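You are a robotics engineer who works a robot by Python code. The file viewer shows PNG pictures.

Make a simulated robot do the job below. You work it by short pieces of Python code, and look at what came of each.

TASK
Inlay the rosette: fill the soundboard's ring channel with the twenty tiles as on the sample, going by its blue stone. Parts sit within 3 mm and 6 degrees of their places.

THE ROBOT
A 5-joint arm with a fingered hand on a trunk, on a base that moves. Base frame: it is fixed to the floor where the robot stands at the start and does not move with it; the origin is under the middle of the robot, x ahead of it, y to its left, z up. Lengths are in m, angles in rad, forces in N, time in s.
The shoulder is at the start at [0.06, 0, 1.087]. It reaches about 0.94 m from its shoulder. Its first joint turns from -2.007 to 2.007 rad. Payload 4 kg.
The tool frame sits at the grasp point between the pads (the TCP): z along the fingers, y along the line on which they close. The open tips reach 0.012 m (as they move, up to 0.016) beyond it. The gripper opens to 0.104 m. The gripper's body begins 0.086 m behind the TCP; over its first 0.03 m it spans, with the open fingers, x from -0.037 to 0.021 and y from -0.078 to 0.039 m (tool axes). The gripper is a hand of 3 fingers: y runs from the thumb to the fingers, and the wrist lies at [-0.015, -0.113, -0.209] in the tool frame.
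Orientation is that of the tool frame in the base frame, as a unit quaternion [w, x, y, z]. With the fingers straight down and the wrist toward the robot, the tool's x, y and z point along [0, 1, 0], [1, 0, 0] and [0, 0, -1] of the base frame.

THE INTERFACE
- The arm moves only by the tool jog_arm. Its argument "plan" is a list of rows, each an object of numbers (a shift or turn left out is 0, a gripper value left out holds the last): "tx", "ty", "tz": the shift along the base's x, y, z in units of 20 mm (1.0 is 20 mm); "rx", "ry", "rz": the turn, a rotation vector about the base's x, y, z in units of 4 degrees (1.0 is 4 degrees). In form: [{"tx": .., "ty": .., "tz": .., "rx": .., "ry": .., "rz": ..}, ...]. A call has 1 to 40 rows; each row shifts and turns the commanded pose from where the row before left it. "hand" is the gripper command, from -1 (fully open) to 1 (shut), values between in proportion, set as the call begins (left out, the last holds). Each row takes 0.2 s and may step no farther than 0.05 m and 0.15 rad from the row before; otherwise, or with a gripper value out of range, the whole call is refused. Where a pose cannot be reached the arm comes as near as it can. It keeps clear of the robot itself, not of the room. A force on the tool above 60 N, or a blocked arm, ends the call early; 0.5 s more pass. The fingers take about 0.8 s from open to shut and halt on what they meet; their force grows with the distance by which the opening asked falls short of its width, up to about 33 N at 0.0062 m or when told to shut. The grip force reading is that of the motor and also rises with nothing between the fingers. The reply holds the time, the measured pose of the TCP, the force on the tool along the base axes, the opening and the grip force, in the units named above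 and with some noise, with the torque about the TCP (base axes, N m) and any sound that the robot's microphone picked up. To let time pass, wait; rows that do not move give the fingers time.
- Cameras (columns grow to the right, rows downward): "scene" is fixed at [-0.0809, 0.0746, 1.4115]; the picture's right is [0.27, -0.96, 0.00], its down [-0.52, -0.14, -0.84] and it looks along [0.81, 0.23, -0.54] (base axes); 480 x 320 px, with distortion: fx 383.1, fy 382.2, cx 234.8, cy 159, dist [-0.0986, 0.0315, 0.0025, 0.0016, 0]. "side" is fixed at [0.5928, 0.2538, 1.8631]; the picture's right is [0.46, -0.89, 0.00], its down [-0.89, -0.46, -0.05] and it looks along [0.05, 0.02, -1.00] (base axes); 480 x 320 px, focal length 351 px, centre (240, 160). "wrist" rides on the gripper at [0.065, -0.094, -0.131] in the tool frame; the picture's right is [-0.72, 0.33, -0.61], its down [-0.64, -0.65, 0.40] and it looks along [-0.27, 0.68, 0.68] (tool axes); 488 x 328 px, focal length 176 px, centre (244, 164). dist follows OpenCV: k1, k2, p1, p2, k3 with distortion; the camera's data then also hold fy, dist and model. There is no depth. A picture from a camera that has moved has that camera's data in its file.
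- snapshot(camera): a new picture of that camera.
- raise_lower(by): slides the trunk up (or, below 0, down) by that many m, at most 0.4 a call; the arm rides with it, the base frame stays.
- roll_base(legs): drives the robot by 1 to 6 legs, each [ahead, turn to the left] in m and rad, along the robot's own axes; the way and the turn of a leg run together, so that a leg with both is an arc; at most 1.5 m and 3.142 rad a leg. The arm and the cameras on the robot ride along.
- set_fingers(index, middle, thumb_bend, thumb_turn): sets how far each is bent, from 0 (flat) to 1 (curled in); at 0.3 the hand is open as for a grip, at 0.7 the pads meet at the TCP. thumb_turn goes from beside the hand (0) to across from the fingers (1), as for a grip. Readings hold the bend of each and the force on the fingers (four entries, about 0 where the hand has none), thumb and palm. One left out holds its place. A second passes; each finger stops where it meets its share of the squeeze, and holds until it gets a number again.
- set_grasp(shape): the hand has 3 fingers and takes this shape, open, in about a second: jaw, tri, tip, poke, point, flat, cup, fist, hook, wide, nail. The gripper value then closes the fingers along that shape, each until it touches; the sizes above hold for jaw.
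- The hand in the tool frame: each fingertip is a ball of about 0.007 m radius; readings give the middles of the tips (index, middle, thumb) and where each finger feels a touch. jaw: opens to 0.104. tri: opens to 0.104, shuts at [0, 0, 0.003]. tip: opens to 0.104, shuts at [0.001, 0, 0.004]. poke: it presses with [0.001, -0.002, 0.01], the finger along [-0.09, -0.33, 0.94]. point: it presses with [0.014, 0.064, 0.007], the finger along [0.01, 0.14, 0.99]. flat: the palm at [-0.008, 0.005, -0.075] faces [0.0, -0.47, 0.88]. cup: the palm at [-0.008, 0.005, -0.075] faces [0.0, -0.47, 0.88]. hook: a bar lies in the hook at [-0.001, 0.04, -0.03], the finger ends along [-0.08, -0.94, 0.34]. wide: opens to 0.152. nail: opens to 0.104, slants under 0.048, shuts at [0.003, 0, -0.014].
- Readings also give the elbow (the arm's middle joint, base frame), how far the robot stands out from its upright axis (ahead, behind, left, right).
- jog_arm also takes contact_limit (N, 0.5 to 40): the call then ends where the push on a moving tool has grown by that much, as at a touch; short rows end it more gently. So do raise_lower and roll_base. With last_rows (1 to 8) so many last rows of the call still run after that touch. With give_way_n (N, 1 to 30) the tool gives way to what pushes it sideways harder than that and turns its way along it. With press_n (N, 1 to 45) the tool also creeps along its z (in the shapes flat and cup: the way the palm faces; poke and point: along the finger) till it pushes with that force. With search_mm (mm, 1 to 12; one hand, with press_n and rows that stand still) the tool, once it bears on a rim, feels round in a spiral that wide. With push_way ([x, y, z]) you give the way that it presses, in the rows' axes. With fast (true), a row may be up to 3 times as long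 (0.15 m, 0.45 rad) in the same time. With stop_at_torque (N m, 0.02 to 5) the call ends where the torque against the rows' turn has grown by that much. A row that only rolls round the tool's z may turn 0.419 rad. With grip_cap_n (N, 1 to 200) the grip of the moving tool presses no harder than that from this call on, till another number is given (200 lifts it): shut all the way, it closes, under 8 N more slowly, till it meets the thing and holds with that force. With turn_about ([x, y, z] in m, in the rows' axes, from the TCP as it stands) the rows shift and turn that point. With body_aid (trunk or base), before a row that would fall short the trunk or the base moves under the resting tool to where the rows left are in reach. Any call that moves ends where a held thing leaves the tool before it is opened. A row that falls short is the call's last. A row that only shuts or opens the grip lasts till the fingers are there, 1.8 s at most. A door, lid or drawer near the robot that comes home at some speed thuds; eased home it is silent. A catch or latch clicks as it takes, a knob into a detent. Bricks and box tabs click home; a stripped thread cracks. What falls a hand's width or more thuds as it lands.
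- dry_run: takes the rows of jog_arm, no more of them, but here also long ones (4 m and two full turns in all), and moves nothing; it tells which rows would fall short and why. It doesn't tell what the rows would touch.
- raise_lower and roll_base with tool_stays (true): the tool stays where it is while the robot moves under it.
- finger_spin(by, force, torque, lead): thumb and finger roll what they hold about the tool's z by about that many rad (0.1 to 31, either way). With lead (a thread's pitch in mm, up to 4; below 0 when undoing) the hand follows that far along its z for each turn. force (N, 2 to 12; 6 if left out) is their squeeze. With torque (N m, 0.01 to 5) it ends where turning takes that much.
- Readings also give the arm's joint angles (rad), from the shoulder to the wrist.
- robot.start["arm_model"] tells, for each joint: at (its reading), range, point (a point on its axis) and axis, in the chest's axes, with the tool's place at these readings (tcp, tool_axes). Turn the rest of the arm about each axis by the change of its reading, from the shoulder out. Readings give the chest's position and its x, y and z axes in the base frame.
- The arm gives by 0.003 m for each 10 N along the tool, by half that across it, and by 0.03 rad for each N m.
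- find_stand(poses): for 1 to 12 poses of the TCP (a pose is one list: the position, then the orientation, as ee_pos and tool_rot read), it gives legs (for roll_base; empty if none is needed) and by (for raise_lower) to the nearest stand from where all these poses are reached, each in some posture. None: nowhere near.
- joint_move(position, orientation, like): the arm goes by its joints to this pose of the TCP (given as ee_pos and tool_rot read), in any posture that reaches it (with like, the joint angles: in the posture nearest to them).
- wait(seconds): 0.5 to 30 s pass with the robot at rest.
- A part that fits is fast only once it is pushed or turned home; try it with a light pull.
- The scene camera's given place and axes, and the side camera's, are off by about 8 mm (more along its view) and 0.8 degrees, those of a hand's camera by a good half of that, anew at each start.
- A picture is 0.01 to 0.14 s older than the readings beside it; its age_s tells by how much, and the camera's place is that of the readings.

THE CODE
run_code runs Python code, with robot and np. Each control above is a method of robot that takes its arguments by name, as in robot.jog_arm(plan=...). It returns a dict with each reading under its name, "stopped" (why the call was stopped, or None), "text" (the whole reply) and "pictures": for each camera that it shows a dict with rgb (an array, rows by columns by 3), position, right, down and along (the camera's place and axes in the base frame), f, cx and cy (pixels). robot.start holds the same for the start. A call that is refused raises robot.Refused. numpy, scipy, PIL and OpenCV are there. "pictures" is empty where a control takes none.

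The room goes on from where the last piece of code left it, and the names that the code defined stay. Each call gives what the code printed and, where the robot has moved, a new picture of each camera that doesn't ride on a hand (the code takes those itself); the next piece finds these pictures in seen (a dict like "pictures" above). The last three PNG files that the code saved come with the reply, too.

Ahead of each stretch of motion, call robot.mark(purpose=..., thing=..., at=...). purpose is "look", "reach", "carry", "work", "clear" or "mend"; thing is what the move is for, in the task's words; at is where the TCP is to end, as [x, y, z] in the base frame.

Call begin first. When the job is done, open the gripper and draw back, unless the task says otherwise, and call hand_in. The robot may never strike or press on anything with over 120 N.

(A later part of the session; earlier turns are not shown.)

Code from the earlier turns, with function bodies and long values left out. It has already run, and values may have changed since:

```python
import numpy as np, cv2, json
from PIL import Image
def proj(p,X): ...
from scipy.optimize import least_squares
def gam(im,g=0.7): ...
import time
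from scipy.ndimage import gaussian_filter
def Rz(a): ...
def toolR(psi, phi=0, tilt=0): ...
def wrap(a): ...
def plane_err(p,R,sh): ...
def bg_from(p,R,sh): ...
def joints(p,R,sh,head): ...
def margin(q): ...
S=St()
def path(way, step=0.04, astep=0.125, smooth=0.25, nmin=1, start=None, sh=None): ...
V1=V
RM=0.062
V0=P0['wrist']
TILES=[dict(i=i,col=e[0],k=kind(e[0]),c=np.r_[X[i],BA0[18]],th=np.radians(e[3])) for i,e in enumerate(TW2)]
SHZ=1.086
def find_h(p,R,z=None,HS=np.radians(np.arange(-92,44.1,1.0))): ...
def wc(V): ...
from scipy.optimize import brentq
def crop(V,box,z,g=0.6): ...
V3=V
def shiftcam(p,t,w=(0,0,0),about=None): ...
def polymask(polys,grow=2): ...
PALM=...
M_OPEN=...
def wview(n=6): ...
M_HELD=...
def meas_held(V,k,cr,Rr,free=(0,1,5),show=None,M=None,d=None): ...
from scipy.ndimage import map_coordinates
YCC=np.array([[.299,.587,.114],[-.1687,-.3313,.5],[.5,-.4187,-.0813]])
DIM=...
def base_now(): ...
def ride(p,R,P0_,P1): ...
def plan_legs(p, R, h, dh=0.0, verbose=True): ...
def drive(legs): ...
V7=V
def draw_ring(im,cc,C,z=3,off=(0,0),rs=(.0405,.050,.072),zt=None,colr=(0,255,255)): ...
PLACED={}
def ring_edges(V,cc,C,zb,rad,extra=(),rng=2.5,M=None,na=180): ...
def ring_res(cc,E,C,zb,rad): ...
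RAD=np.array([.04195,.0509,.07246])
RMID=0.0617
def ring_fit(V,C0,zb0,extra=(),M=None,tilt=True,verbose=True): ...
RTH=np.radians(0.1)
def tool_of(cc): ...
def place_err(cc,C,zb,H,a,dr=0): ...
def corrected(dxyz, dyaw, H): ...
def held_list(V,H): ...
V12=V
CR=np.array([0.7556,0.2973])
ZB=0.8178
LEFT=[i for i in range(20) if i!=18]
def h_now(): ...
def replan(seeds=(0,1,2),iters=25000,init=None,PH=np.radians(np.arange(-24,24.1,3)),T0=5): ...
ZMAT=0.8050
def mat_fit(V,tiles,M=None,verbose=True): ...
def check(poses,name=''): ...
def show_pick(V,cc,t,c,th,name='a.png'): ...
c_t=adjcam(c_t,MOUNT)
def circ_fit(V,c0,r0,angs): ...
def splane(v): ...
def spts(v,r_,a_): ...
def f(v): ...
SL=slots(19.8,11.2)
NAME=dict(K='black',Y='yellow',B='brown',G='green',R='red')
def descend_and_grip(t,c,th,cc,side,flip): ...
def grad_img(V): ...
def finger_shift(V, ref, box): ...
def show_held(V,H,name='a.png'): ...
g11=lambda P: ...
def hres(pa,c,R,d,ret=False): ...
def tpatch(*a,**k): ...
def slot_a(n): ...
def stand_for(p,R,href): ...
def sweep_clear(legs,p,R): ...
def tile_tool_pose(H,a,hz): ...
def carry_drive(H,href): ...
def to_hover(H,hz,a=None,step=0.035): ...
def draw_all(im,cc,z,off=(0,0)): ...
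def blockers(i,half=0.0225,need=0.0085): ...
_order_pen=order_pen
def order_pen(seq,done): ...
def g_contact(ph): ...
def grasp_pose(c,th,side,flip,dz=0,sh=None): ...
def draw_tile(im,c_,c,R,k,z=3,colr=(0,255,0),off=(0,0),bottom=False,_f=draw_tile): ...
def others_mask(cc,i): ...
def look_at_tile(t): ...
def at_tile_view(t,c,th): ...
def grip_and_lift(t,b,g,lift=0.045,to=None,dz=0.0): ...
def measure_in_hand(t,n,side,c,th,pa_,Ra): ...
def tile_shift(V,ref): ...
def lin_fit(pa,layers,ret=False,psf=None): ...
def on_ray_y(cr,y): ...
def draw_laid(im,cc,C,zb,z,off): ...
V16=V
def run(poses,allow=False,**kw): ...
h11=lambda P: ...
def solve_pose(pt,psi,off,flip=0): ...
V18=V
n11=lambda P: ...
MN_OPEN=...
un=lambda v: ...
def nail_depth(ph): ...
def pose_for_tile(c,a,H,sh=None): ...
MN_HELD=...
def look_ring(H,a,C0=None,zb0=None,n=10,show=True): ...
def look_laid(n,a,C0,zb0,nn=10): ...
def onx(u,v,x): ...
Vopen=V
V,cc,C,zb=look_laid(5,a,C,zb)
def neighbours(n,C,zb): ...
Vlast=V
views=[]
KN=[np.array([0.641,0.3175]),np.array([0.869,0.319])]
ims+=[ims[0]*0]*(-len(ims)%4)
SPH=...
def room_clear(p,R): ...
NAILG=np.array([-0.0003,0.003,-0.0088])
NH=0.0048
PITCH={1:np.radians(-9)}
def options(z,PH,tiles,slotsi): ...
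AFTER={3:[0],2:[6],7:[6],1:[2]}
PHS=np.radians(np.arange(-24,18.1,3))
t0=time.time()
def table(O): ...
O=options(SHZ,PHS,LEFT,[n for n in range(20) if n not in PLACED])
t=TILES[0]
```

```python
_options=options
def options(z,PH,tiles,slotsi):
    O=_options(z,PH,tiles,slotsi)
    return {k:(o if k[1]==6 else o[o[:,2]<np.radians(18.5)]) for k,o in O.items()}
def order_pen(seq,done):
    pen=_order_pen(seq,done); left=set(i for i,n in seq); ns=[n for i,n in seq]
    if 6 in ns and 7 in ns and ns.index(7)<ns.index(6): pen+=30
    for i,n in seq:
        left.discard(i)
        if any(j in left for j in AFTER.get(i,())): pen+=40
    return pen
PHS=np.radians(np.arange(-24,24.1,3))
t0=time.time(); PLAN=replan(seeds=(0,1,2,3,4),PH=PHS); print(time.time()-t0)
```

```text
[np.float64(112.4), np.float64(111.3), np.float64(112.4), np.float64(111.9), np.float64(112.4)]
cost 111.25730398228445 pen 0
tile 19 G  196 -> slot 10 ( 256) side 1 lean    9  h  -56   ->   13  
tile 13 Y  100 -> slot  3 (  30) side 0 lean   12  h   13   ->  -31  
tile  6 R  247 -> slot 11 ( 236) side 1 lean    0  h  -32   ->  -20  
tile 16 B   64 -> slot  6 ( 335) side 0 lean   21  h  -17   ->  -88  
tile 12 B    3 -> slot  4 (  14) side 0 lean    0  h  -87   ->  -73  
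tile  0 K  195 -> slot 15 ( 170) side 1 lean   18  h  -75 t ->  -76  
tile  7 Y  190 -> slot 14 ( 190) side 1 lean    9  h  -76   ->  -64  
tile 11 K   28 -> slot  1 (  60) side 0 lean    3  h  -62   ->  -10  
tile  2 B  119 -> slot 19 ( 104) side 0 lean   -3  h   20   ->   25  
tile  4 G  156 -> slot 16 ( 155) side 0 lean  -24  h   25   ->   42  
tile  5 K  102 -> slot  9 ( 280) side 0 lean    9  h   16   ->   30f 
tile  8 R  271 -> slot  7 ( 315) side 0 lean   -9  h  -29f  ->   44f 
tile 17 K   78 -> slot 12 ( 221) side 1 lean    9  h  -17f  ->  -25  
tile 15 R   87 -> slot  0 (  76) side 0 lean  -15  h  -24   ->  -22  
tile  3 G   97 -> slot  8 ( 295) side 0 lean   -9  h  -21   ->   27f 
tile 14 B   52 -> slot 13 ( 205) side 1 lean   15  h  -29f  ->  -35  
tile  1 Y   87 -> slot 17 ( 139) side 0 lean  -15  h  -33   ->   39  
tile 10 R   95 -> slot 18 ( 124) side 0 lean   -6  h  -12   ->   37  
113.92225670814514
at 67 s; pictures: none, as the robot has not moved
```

```python
k7=lambda P:[(225+x/7,105+y/7) for x,y in P]
HANDP=k7([(88,770),(105,720),(140,690),(185,688),(220,725),(228,830),(330,815),(350,740),(365,650),(305,600),(340,545),(365,535),(370,470),(345,455),(320,490),(270,540),(235,548),(208,510),(215,470),(262,410),(300,350),(385,270),(400,235),(545,145),(700,80),(840,90),(840,1085),(170,1060),(60,1010),(30,940),(45,875),(95,835)])
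BODY=[(345,117),(488,130),(488,328),(340,328),(330,250),(300,260),(280,256)]
MN_OPEN=polymask([HANDP,BODY,PALM],2.0); MN_HELD=MN_HELD*polymask([BODY],2)*polymask([k7([(228,830),(330,815),(840,700),(840,1085),(170,1060),(60,1010),(30,940),(45,875),(95,835)])],2)
M_OPEN=MN_OPEN; M_HELD=MN_HELD; M_ANY=cv2.erode((MN_OPEN*MN_HELD).astype(np.float32),np.ones((5,5)))
def low_clear(p,R):
    c=p+SPH[:,:3]@R.T; return np.min(c[4:,2]-SPH[4:,3])-0.826
def check(poses,name=''):
    rc=min(room_clear(*x) for x in poses); mg=min(margin(joints(*x,S.sh,S.head)) for x in poses); lc=min(low_clear(*x) for x in poses)
    print(name,'rows',len(poses),'room %.3f low %.3f joint margin %.2f'%(rc,lc,mg)); assert rc>0.009 and mg>0.005 and lc>0.008
def grasp_pose(c,th,side,flip,dz=0,sh=None,tilt=0):
    sh=S.sh if sh is None else sh
    def P(ph):
        R=toolR(th+side*np.pi,ph,tilt); return np.r_[c[:2],ZMAT+NH+dz]-R@NAILG,R
    ph=brentq(lambda ph:plane_err(*P(ph),sh),-.9,.9); p,R=P(ph); b,g,_=bg_from(p,R,sh); assert (abs(g)>1.8)==bool(flip)
    return p,R,b,g,ph
HOV=0.042; OPENW=0.029
def arm_to(p,R,name,purpose,thing,lift=None,**kw):
    b,g,_=bg_from(p,R,S.sh); b0,g0,_=bg_from(S.cp,S.cR,S.sh); way=[]
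    flip=abs(g-g0)>1.6; zt=max(p[2],0.846) if lift is None else lift
    if flip: zt=max(zt,0.872)
    if S.cp[2]<zt-0.012: way.append((np.r_[S.cp[:2],max(zt-0.006,S.cp[2]+0.02)],b0,g0))
    if zt>p[2]+0.008: way.append((np.r_[p[:2]+(S.cp[:2]-p[:2])*.06,zt],b0+(b-b0)*.96,g0+(g-g0)*.96))
    way.append((p,b,g))
    poses=path(way,step=0.04,astep=0.135,smooth=0.3); check(poses,name)
    robot.mark(purpose=purpose,thing=thing,at=p.tolist()); return run(poses,**kw)
def go_to_tile(i,o,purpose='reach',nodrive=False):
    t=TILES[i]; side,flip=int(o[3]),int(o[4]); nm=NAME[t['col']]+' tile'; tilt=PITCH.get(i,0)
    if nodrive or (abs(o[0]-h_now())<np.radians(2.6) and not o[6]):
        p,R,b,g,ph=grasp_pose(t['c'],t['th'],side,flip,dz=0.03,tilt=tilt); print('lean %.1f, no drive'%np.degrees(ph)); arm_to(p,R,'reach',purpose,nm); return
    R=toolR(t['th']+side*np.pi,o[2],tilt); pg=np.r_[t['c'][:2],ZMAT+NH]-R@NAILG; p=pg+[0,0,HOV]
    h,fl,turn=stand_for(pg,R,o[0]); legs,E,cst=plan_legs(pg,R,h,np.radians(20)*turn); assert cst<50
    p0,R0_=ride(p,R,E,base_now()); cl=sweep_clear(legs,p0,R0_); print('pre-drive pose',p0,'hand clearance %.3f'%cl); assert cl>0.02
    arm_to(p0,R0_,'reach',purpose,nm)
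    robot.mark(purpose=purpose,thing=nm,at=p.tolist()); drive(legs)
def descend(t,c,th,cc,side,flip,purpose='reach',along=0.0,across=0.0):
    pa_,Ra=tool_of(cc); off=S.cp-pa_; tilt=PITCH.get(t['i'],0)
    psi_c=np.arctan2(S.cR[1,1],S.cR[0,1])+wrap(th+side*np.pi-np.arctan2(Ra[1,1],Ra[0,1]))
    u=np.array([np.cos(psi_c),np.sin(psi_c),0])
    p,R,b,g,ph=grasp_pose(c+off+across*np.array([-u[1],u[0],0]),psi_c,0,flip,dz=off[2],tilt=tilt)
    way=[(p+[0,0,0.016],b,g),(p,b,g)] if not along else [(p+[0,0,0.016],b,g),(p+[0,0,0.003],b,g),(p+along*u,b,g)]
    poses=path(way,step=0.014 if not along else 0.007,smooth=0.25); check(poses,'down')
    robot.mark(purpose=purpose,thing=NAME[t['col']]+' tile',at=p.tolist())
    r=run(poses); print('at tile: lean %.1f'%np.degrees(ph),'F',S.F,r['finger forces'],r.get('touch')); return p,b,g
def show_pick(V,cc,t,c,th,name='a.png'):
    im=crop(V,(0,0,488,328),2); draw_all(im,cc,2)
    im2=crop(V,(205,160,287,242),8); draw_tile(im2,cc,c,Rz(th),t['k'],8,off=(205,160))
    Image.fromarray(np.hstack([im[:,:700],im2])).save(name)
def at_tile_view(t,c,th):
    V=wview(6); cc,ncc=mat_fit(V,LEFT); pa_,Ra=tool_of(cc); q=pa_+Ra@NAILG; u=Ra[:2,1]/np.linalg.norm(Ra[:2,1]); d=c[:2]-q[:2]
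    print('tile from pinch: along %.1f across %.1f mm, yaw %.1f; nails over mat %.2f mm'%(d@u*1e3,(u[0]*d[1]-u[1]*d[0])*1e3,(np.degrees(th-np.arctan2(u[1],u[0]))+90)%180-90,(q[2]-ZMAT)*1e3))
    show_pick(V,cc,t,c,th); return V,cc,pa_,Ra,q[2]-ZMAT
STEP=0; (i,n),o=PLAN[1][STEP],PLAN[2][STEP]; t=TILES[i]
go_to_tile(i,o)
V,cc,c,th=look_at_tile(t); show_pick(V,cc,t,c,th)
```

```text
legs [[0.209, 0.409]] end [0.1161 0.0191] -57.3 clear 0.035 margin 0.30 cost 1.6
pre-drive pose [0.522  0.2114 0.8432] hand clearance 0.250
reach rows 9 room 0.075 low 0.056 joint margin 0.28
drove: off by mm [ 1.5 -7. ] deg -0.65 stopped None
mat: shift [0.43 1.62 0.82] turn [-0.02  0.03  0.02] ncc 0.79 n 21511
tile moved [ 0.1 -0.1  0. ] -4.9 arm off [ 1.8 -2.7 -0. ]
at 71 s; pictures: scene, side, a.png
```

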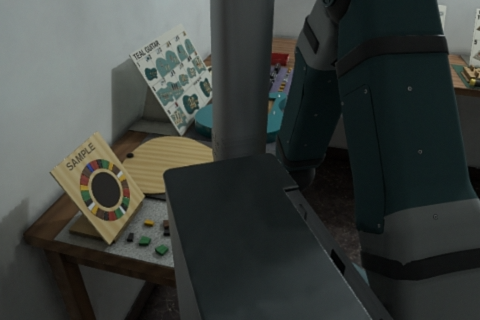

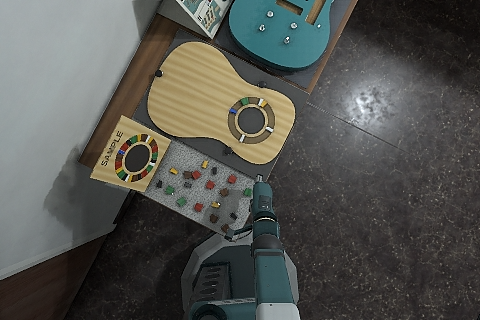

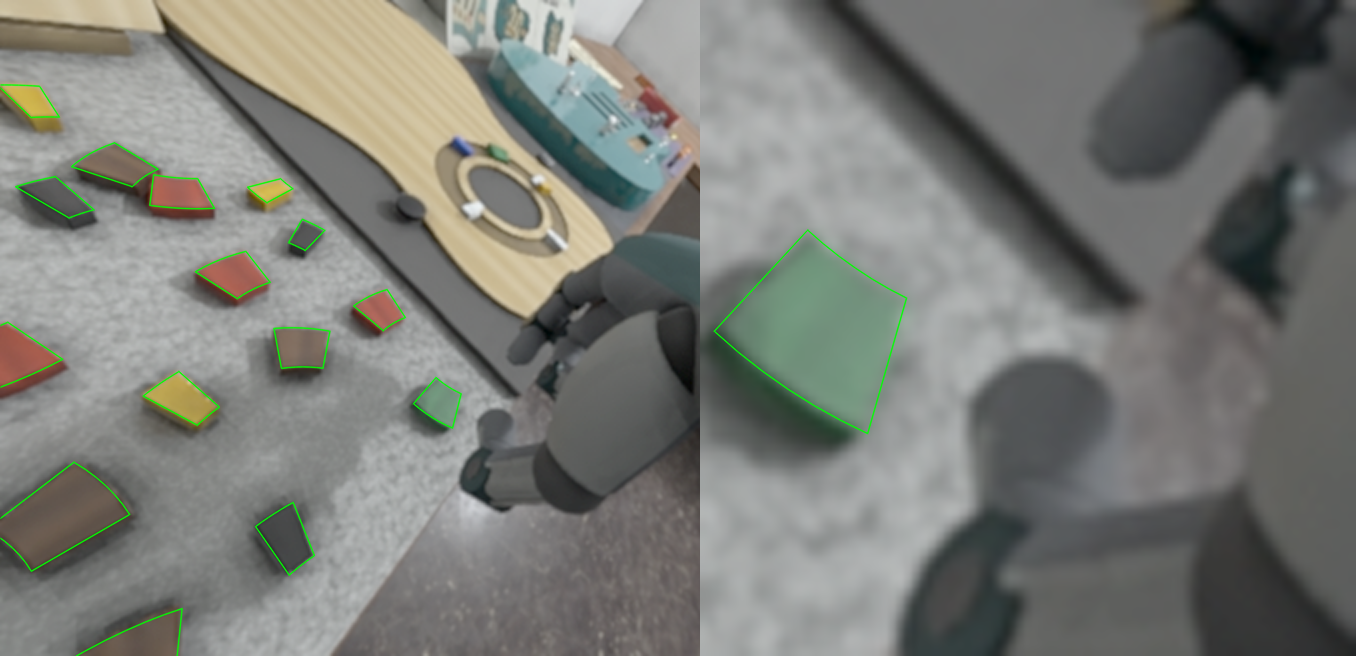

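```python
th=np.radians(191.1); side=int(o[3])
p,b,g=descend(t,c,th,cc,side,0)
Vg,ccg,pa_,Ra,hz=at_tile_view(t,c,th)
def grip_and_lift(t,b,g,lift=0.042,to=None,dz=0.0,purpose='carry'):
    nm=NAME[t['col']]+' tile'; p=S.cp+[0,0,dz]
    r=run([(p,S.cR)]*2,hand=1,grip_cap_n=5); sep=S.tips[0,1]-S.tips[2,1]; print('gripped: spacing %.1f'%(sep*1e3),r['finger forces'],r['fingertips'][::2],r.get('touch'),S.F)
    assert 0.029<sep<0.038 and min(r['finger forces'][0],r['finger forces'][4])>0.7,'bad grip'
    top=S.cp+[0,0,lift]
    way=[(top,b,g)] if to is None else [(S.cp+[0,0,lift*.7],b,g),(np.r_[to,top[2]],b,g)]
    poses=path(way,step=0.014 if to is None else 0.022); check(poses,'lift')
    robot.mark(purpose=purpose,thing=nm,at=poses[-1][0].tolist())
    r=run(poses); sep=S.tips[0,1]-S.tips[2,1]; print('lifted: spacing %.1f'%(sep*1e3),r['finger forces'],r['fingertips'][::2],r.get('touch'))
    LEFT.remove(t['i']); return r
def show_held(V,H,name='a.png'):
    bx=(222,162,282,227); im=crop(V,bx,11); im2=im.copy(); draw_tile(im2,wc(V),V['tp']+V['tR']@H['cr'],V['tR']@H['Rr'],H['k'],11,off=bx[:2],bottom=True)
    Image.fromarray(np.hstack([im,im2])).save(name)
def measure_in_hand(t,n,side,c,th,pa_,Ra,dz=0):
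    V=wview(10); cr=Ra.T@(c-pa_-[0,0,dz]); Rr=Ra.T@Rz(th); cr0=cr.copy(); cr[1]=0.003
    o=meas_held(V,t['k'],cr,Rr); print('in hand: before',(cr0*1e3).round(1),'fit',(o[0]*1e3).round(2),'yaw change %.1f'%np.degrees(o[2][2]/10),'sd',o[3].round(2),'yaw to pinch %.1f'%((np.degrees(np.arctan2(*(V['tR']@o[1])[1::-1,0])-np.arctan2(*V['tR'][1::-1,1]))+90)%180-90))
    H=dict(i=t['i'],n=n,k=t['k'],cr=o[0],Rr=o[1],side=side,col=t['col'],cr0=cr0,Rr0=Rr); show_held(V,H,'b.png'); return V,H
assert abs(hz-NH)<0.0012
r=grip_and_lift(t,b,g)
VH,H_=measure_in_hand(t,n,side,c,th,pa_,Ra)
```

```text
down rows 5 room 0.263 low 0.016 joint margin 0.28
at tile: lean 13.4 F [-0.1 -0.3 -0.2] [0.0, 0.1, 0.0, 0.0, 0.1, 0.1] None
mat: shift [0.48 1.1  0.23] turn [-0.04 -0.01 -0.08] ncc 0.73 n 19629
tile from pinch: along -0.9 across -0.6 mm, yaw -0.2; nails over mat 4.65 mm
gripped: spacing 31.6 [5.7, 0.1, 0.1, 0.0, 6.5, 0.0] [[0.0032, 0.0144, -0.0135], [0.0031, -0.0172, -0.015]] [[-0.0005, 0.0088, -0.0082], None, [-0.0009, -0.0125, -0.0085]] [-0.9 -0.2  2. ]
lift rows 5 room 0.263 low 0.021 joint margin 0.27
lifted: spacing 31.6 [6.2, 0.0, 0.0, 0.0, 6.4, 0.0] [[0.0032, 0.0144, -0.0135], [0.0031, -0.0172, -0.015]] [[-0.0008, 0.0095, -0.0079], None, [-0.0002, -0.0121, -0.008]]
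in hand: before [-1.   2.1 -8.3] fit [-1.04  1.03 -8.3 ] yaw change -3.1 sd [0.16 0.12 0.15] yaw to pinch -3.3
at 75 s; pictures: scene, side, a.png, b.png
```

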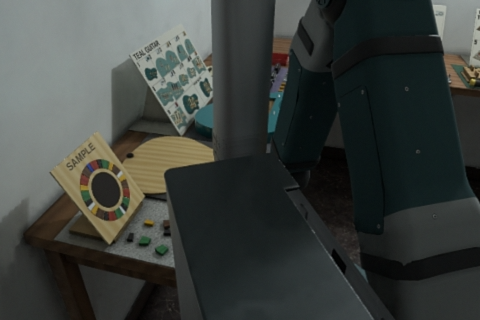

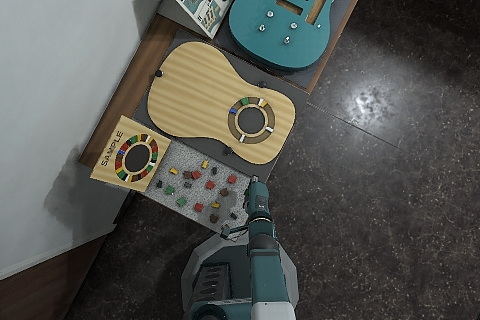

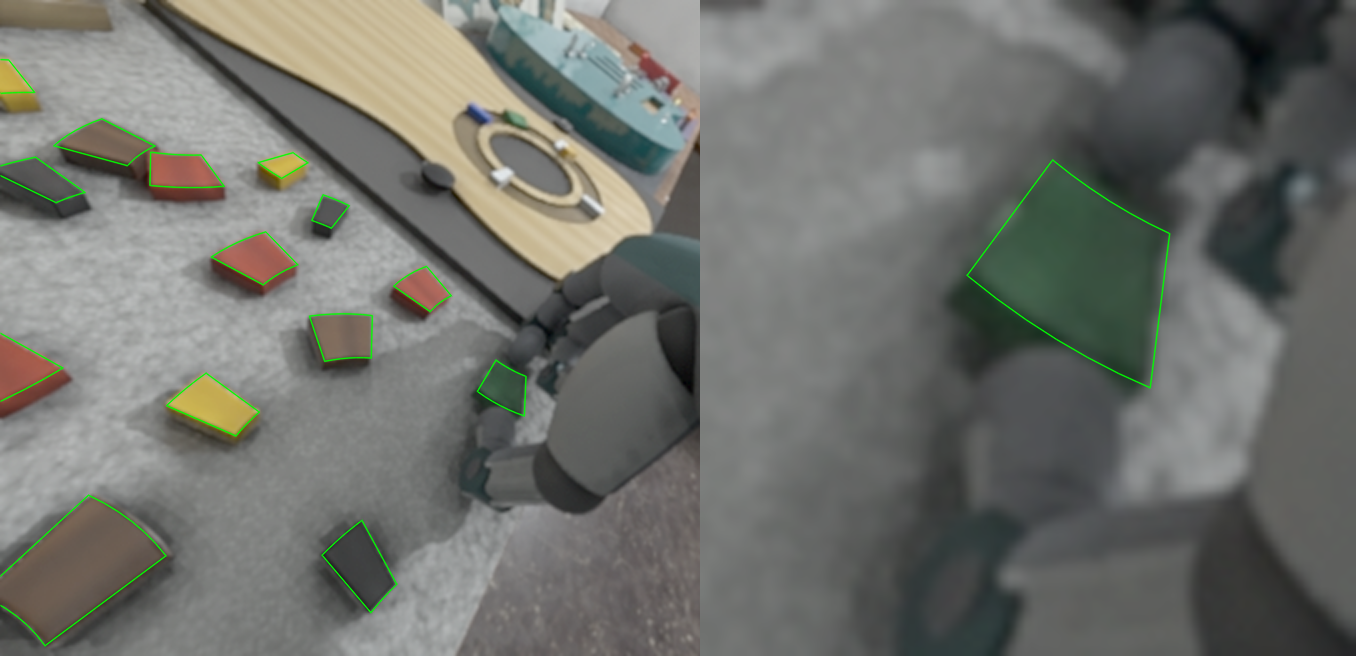

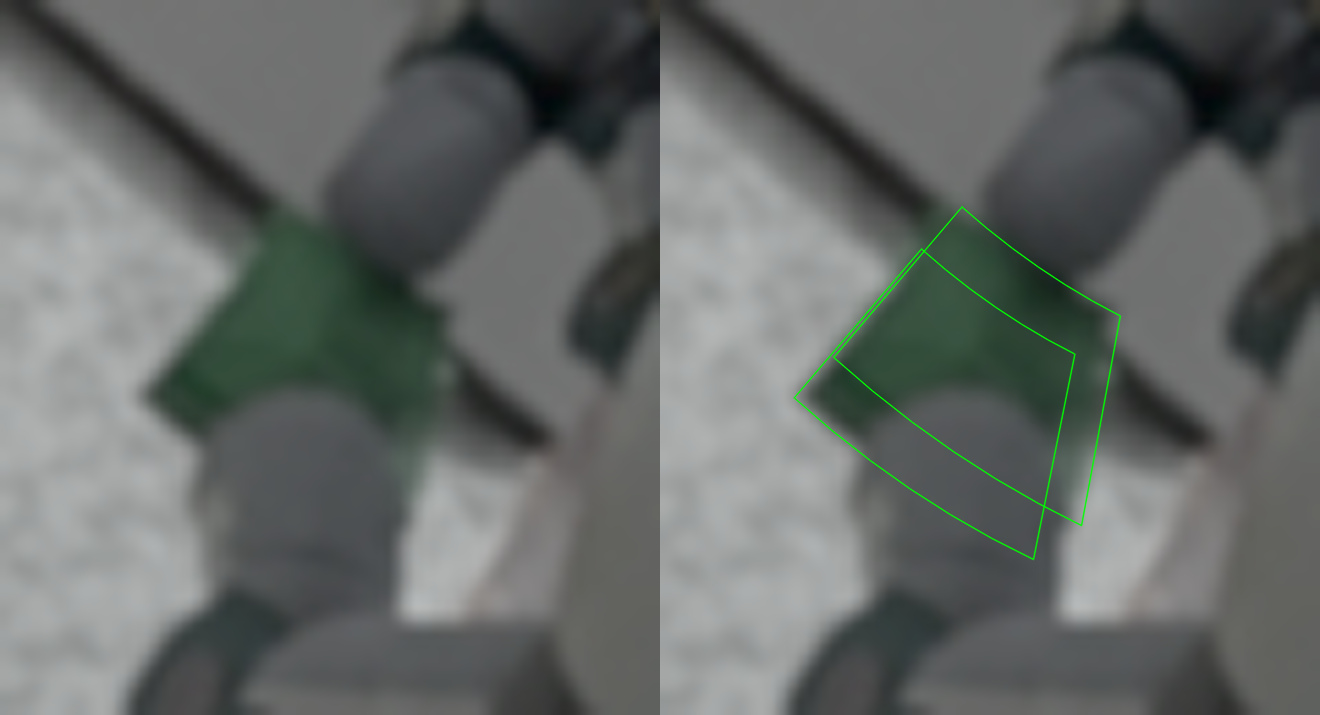

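```python
def outline_pts(d,n=14):
    # points and outward normals round a tile, corners left out
    P=[];N=[]
    for sg in(-1,1):
        for x in np.linspace(-d[0]+.0018,d[0]-.0025,n): P.append([x,sg*(d[2]+x*np.tan(d[1]))]);N.append([-np.sin(d[1]),sg*np.cos(d[1])])
        r_=RM+sg*d[0]; hw=d[2]+(sg*d[0]-.0008)*np.tan(d[1])-.0015
        for a_ in np.linspace(-1,1,max(int(hw/.0007),4))*np.arcsin(hw/r_): P.append([r_*np.cos(a_)-RM,r_*np.sin(a_)]);N.append([sg*np.cos(a_),sg*np.sin(a_)])
    return np.array(P),np.array(N)
def ycc(V):
    if 'ycc' not in V: V['ycc']=V['f32']@YCC.T
    return V['ycc']
def find_edges(V,u,n,rng,wl=0.5):
    t=np.c_[-n[:,1],n[:,0]]; ds=np.arange(-rng,rng+.01,.1); I=ycc(V); G=0
    for ch,w in((0,wl),(1,2.2),(2,2.2)):
        pr=0
        for k in(-.7,0,.7):
            Q=u[:,None]+k*t[:,None]+ds[None,:,None]*n[:,None]; pr=pr+map_coordinates(I[...,ch],[Q[...,1]-.5,Q[...,0]-.5],order=3,mode='nearest')/3
        G=G+(w*gaussian_filter(np.gradient(pr,.1,axis=1),(0,3)))**2
    G=np.sqrt(G); k=(G*np.exp(-ds**2/(2*rng**2))).argmax(1); i=np.arange(len(u))
    for _ in range(6): kk=np.clip(k,1,len(ds)-2); k=np.where(G[i,kk+1]>G[i,kk],kk+1,np.where(G[i,kk-1]>G[i,kk],kk-1,kk))
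    return u+ds[k][:,None]*n,G[i,k],(k>1)&(k<len(ds)-2)
def px_normals(cc,X,Nw,Tw):
    u=proj(cc,X); t=proj(cc,X+Tw*1e-4)-u; t/=np.linalg.norm(t,axis=1)[:,None]; n=np.c_[-t[:,1],t[:,0]]
    return u,n*np.sign(np.sum(n*(proj(cc,X+Nw*1e-4)-u),1))[:,None]
def held_edges(Vs,k,cr,Rr,M=None,show=None,yprior=None,yawprior=None):
    d=DIM[k]; P,N=outline_pts(d); M=MN_HELD if M is None else M; x=np.zeros(4); cc=c_t
    un=lambda v:(cr+Rr@np.array([v[0],v[1],0])/1e3,Rr@Rz(np.radians(v[2])))
    for rng in(3,2,1.6):
        c,R=un(x); Nw=np.c_[N,0*N[:,0]]@R.T; front=np.sum(Nw*(cc['position']-(np.c_[P,0*P[:,0]]@R.T+c)),1)>0
        L=np.c_[P,np.where(front,-1,1)*(d[3]/2-.0002)]; u,n=px_normals(cc,L@R.T+c,Nw,np.cross(Nw,R[:,2]))
        ok0=np.min([M[(u+s_*n)[:,1].astype(int),(u+s_*n)[:,0].astype(int)] for s_ in(-1,0,1)],0)>.7; ob=[]
        for V in Vs:
            q,g,ok=find_edges(V,u+x[3]*n,n,rng); ok&=ok0&(g>3.5); ob.append((L[ok],q[ok],n[ok],np.minimum(g[ok]/12,1)))
        Lo,q,no,w=[np.concatenate(z) for z in zip(*ob)]
        def f(v):
            c,R=un(v); e=[w*(np.sum((proj(cc,Lo@R.T+c)-q)*no,1)+v[3]),[v[3]*1.0]]
            if yprior is not None: e.append([(c[1]-yprior)*1e3*.5])
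            if yawprior is not None: e.append([(v[2]-yawprior)*.15])
            return np.concatenate(e)
        r=least_squares(f,x,loss='cauchy',f_scale=.35); x=r.x
    c,R=un(x); sd_=np.sqrt(np.diag(np.linalg.inv(r.jac.T@r.jac+1e-6*np.eye(4))))*.45
    print('edges: n',len(q),'c',(c*1e3).round(2),'yaw %.1f grow %.2f px'%(x[2],x[3]),'sd',sd_.round(2),'mad %.2f'%np.median(np.abs(r.fun)))
    if show:
        bx=(222,162,282,227); im=crop(Vs[-1],bx,11); im2=im.copy(); draw_tile(im2,cc,c,R,k,11,off=bx[:2],bottom=True)
        for qq in ob[-1][1]: cv2.circle(im2,tuple(((qq-bx[:2])*11).astype(int).tolist()),2,(255,0,0),-1)
        Image.fromarray(np.hstack([im,im2])).save(show)
    return c,R
c_,R_=held_edges([VH],'W',H_['cr0'],H_['Rr0'],show='b.png')
H_['cr'],H_['Rr']=c_,R_
```

```text
edges: n 28 c [-0.88  1.16 -8.26] yaw -2.7 grow -0.05 px sd [0.31 0.2  1.25 0.17] mad 0.06
at 75 s; pictures: b.png
```

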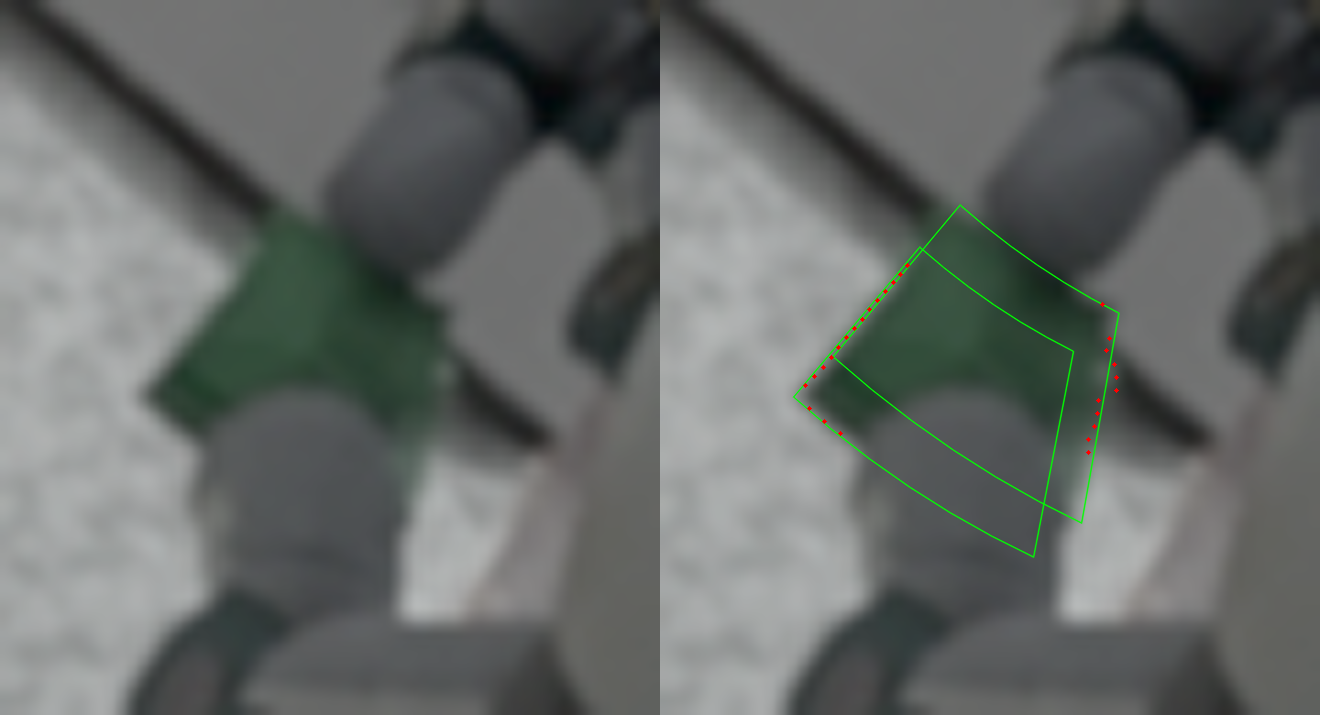

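```python
def neighbour_gaps(n,a):
    # free arc (mm at mid radius) from a tile at angle a to the piece on either side; None where the place is still empty
    hw=DIM[SL[n]['k']][2]; j=SL[n]['j']; out=[]
    for m,stone,sg in ((n-1,j==0,1),(n+1,j==4,-1)):
        if stone: an=RTH+np.pi/2-SL[n]['q']*np.pi/2-(np.pi/2 if m>n else 0); w=DIM['S'][2]
        elif m in PLACED: an=PLACED[m]['a']; w=DIM[SL[m]['k']][2]
        else: out.append(None); continue
        out.append((sg*wrap(an-a)*RMID-hw-w)*1e3)
    return out   # [counter-clockwise side, clockwise side]
def aims(n):
    a=slot_a(n); g1,g2=neighbour_gaps(n,a); k=1e-3/RMID
    if g1 is not None and g2 is not None: af=a+(g1-g2)/2*k; return af,af
    if g1 is not None: af=a+(g1-0.55)*k; return af-1.5*k,af
    if g2 is not None: af=a-(g2-0.55)*k; return af+1.5*k,af
    return a,a
def to_hover(H,hz,a=None,step=0.04):
    a=slot_a(H['n']) if a is None else a
    c=np.r_[CR+RMID*np.array([np.cos(a),np.sin(a)]),ZB+0.004+hz]; p,R,b,g,e=pose_for_tile(c,a,H); print('tile roll %.1f deg'%np.degrees(e))
    b0,g0,_=bg_from(S.cp,S.cR,S.sh); flip=abs(g-g0)>1.6; way=[]
    v=S.cp[:2]-p[:2]; L=np.linalg.norm(v); zt=max(p[2]+0.014,min(S.cp[2],p[2]+0.03))
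    if flip: zt=0.868; way.append((np.r_[S.cp[:2]-v*.15,zt],b0+(b-b0)*.12,g0+(g-g0)*.12))
    way+=[(np.r_[p[:2]+v/L*min(0.02,L/2),zt],b,g),(p,b,g)]
    poses=path(way,step=step,astep=0.135,smooth=0.3); check(poses,'carry')
    robot.mark(purpose='carry',thing=NAME[H['col']]+' tile',at=p.tolist())
    r=run(poses); print(r['finger forces'],r['fingertips'][::2],r.get('touch')); return r
a1,af=aims(n); print(np.degrees([slot_a(n),a1,af]))
S.cp=(VH['tp']+VH['ee'])/2
carry_drive(H_,18); VH2=wview(6)
to_hover(H_,0.011,a1)
V,cc,C,zb,e=look_ring(H_,a1)
for Vs in ([VH2],[V],[VH,VH2,V]): c_,R_=held_edges(Vs,'W',H_['cr0'],H_['Rr0'],show='b.png')
```

```text
[-103.9    -105.2686 -103.8757]
legs [[0.723, 1.383]] end [ 0.7509 -0.1985] 21.3 clear 0.037 margin 0.10 cost 0.4
h 20.254219283498998 hand clearance 0.15664650912412875
drove: off by mm [12.9  3.3] deg 1.14 stopped None
[5.4, 0.0, 0.1, 0.0, 5.4, 0.0] [[0.0032, 0.0144, -0.0135], [-0.009, -0.0028, -0.057], [0.0031, -0.0172, -0.015]]
tile roll -2.7 deg
carry rows 4 room 0.084 low 0.039 joint margin 0.08
[5.4, 0.0, 0.0, 0.1, 5.3, 0.0] [[0.0032, 0.0144, -0.0135], [0.0031, -0.0172, -0.015]] [[-0.0006, 0.0091, -0.008], None, [0.0003, -0.0125, -0.0081]]
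ring [756.02 299.22 818.33   0.23   0.12] n 239 mad 0.094 sd [0.08 0.43 0.62 0.17 0.14]
tile off: radial 2.62 tang 0.04 mm, yaw 0.1 deg, bottom over board 11.52 mm, tilt [-0.2 -2.9]
edges: n 27 c [-0.57  0.98 -8.19] yaw -3.1 grow -0.16 px sd [0.45 0.12 1.52 0.12] mad 0.09
edges: n 24 c [-0.63  1.04 -8.2 ] yaw -1.9 grow -0.08 px sd [1.11 0.14 1.69 0.21] mad 0.10
edges: n 76 c [-0.64  1.05 -8.21] yaw -2.4 grow -0.17 px sd [0.24 0.07 0.89 0.07] mad 0.10
at 80 s; pictures: scene, side, a.png, b.png
```

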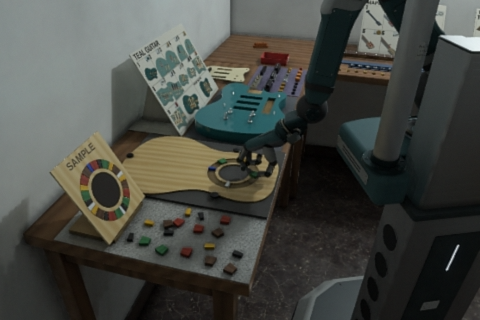

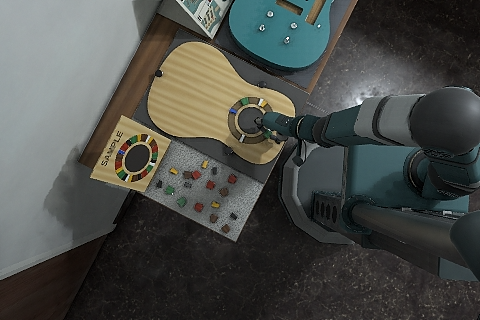

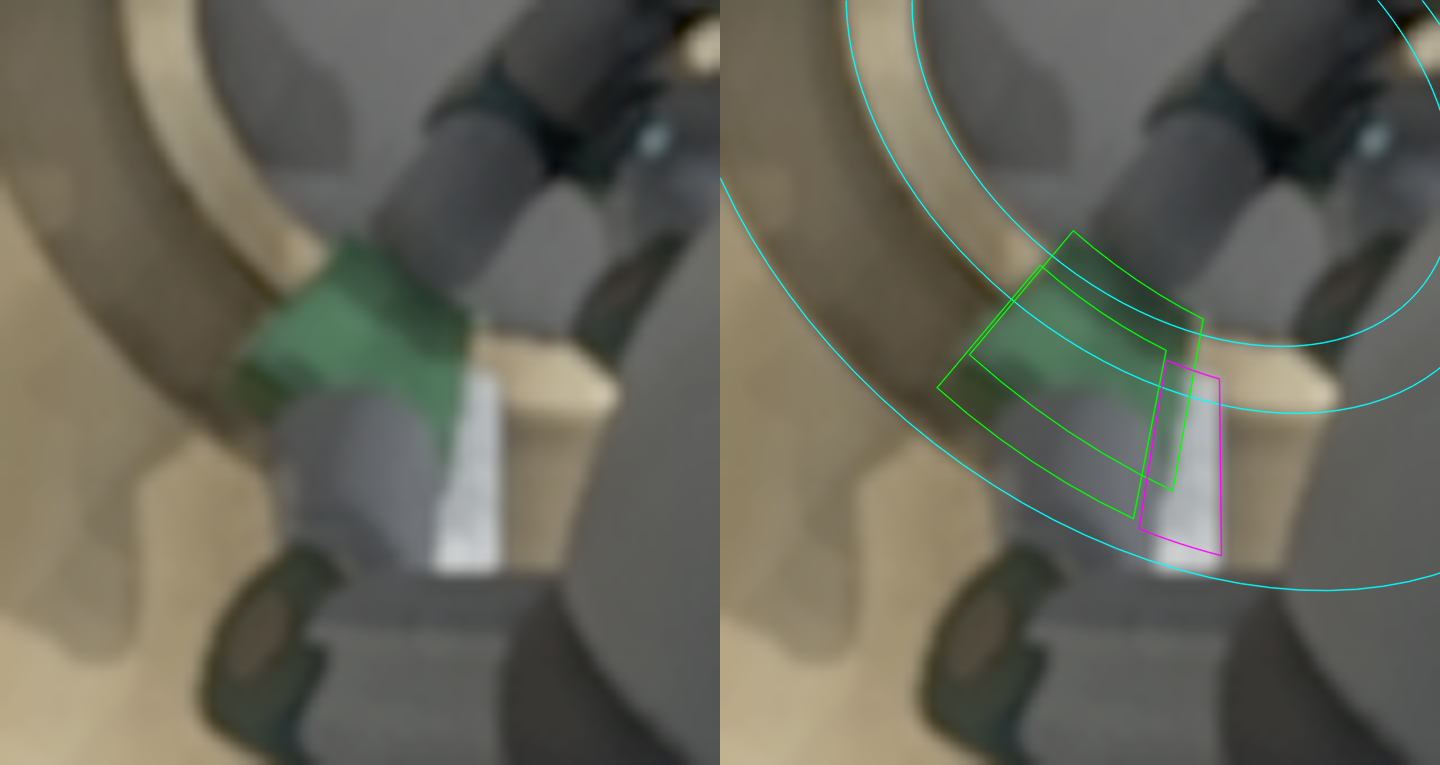

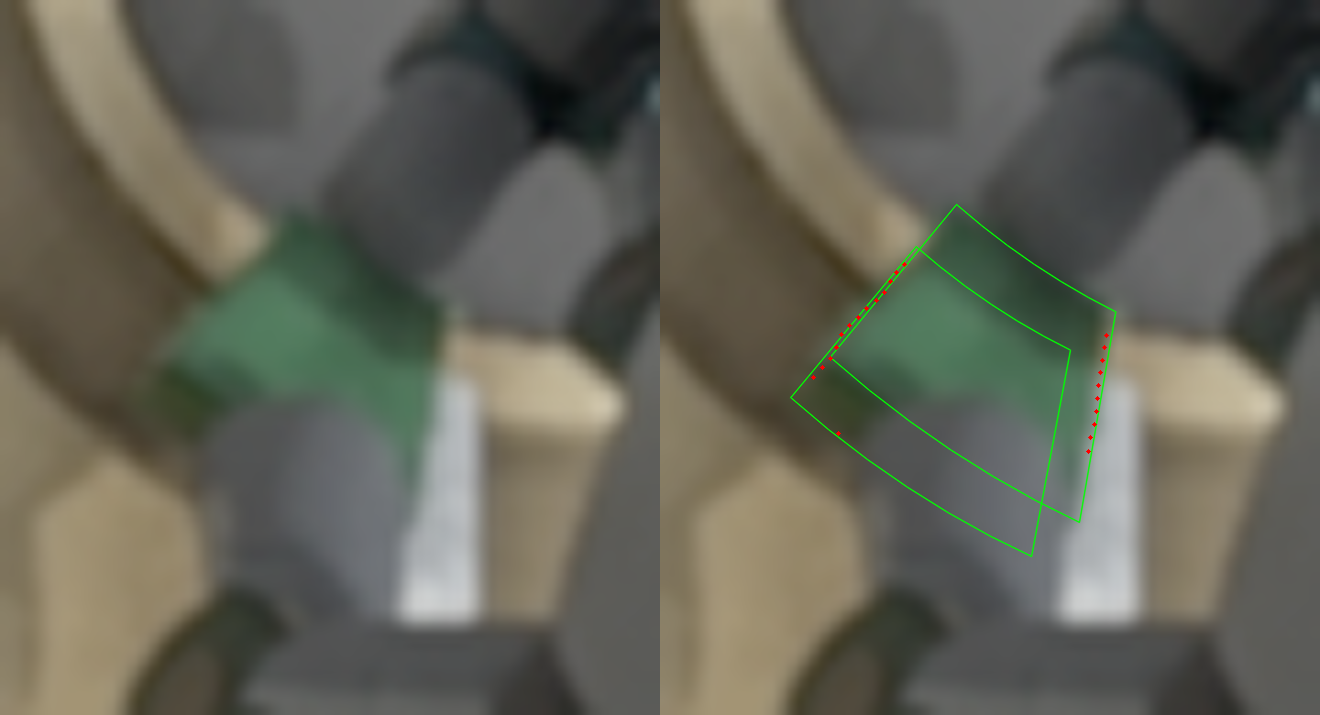

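```python
H_['cr'],H_['Rr']=c_,R_
def ring_fit(V,C0,zb0,extra=(),M=None,tilt=True,verbose=True,zprior=None):
    cc=wc(V); v=np.r_[C0*1e3,zb0*1e3,0,0]
    zp=(ZB+(V['tp'][2]-V['ee'][2]-0.0011)*.5)*1e3 if 'ee' in V else ZB*1e3; zs=0.8
    if zprior is not None: zp,zs=zprior
    for it,rng in enumerate((4,2.5,2)):
        cam=lambda v:shiftcam(cc,[0,0,0],[v[3],v[4],0],about=V['tp'])
        E=ring_edges(V,cam(v),v[:2]/1e3,v[2]/1e3,RAD,extra,rng,M,na=240)
        r=least_squares(lambda v:np.r_[ring_res(cam(v),E,v[:2]/1e3,v[2]/1e3,RAD),v[3:]/.17*.3,(v[2]-zp)/zs*.3],v,loss='cauchy',f_scale=.25); v=r.x
    if verbose: print('ring',v.round(2),'n',len(r.fun),'mad',np.median(np.abs(r.fun)).round(3),'sd',(np.sqrt(np.diag(np.linalg.inv(r.jac.T@r.jac)))*.3).round(2))
    return v[:2]/1e3,v[2]/1e3,cam(v)
def move_held(H,cc,C,zb,a,hz_to,dr=0.0,turn=True,step=0.005,hold=0,purpose='carry'):
    d,hz,dy=place_err(cc,C,zb,H,a,dr)
    p,R,b,g,e=corrected(np.r_[-d,hz_to-hz],-dy if turn else 0,H)
    dz=S.cp[2]-p[2]
    if dz>0.005 and np.linalg.norm(d)>0.0006: way=[(p+[0,0,dz*.72],b,g),(p,b,g)]; poses=path(way,step=step,smooth=.2)
    elif dz>0.0012 and np.linalg.norm(d)>0.0003: poses=[(p+[0,0,dz*.85],R),(p+[0,0,dz*.45],R),(p,R)]
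    else: poses=path([(p,b,g)],step=step)
    robot.mark(purpose=purpose,thing=NAME[H['col']]+' tile',at=p.tolist())
    r=run(poses+[poses[-1]]*hold); print('moved',len(poses),'rows; F',S.F,r['finger forces'],r['fingertips'][::2],r.get('touch')); return r
C,zb,cc=ring_fit(V,C,zb,held_list(V,H_),M=MN_HELD)
move_held(H_,cc,C,zb,a1,0.0012)
V,cc,C,zb,e=look_ring(H_,af,C,zb)
```

```text
ring [756.05 299.38 818.07   0.16   0.09] n 320 mad 0.092 sd [0.07 0.38 0.55 0.15 0.12]
tile off: radial 2.90 tang -0.19 mm, yaw 0.4 deg, bottom over board 11.79 mm, tilt [-0.2 -2.8]
moved 4 rows; F [-0.3 -0.8  0.4] [5.7, 0.0, 0.0, 0.1, 5.9, 0.1] [[0.0029, 0.0135, -0.0118], [0.0027, -0.0164, -0.016]] [[0.0002, 0.0096, -0.0082], None, [-0.0011, -0.0126, -0.0082]]
ring [756.93 300.44 817.58   0.11   0.02] n 314 mad 0.093 sd [0.06 0.36 0.45 0.12 0.11]
tile off: radial -1.81 tang -1.58 mm, yaw -1.5 deg, bottom over board 0.46 mm, tilt [-0.2 -2.9]
at 81 s; pictures: scene, side, a.png
```

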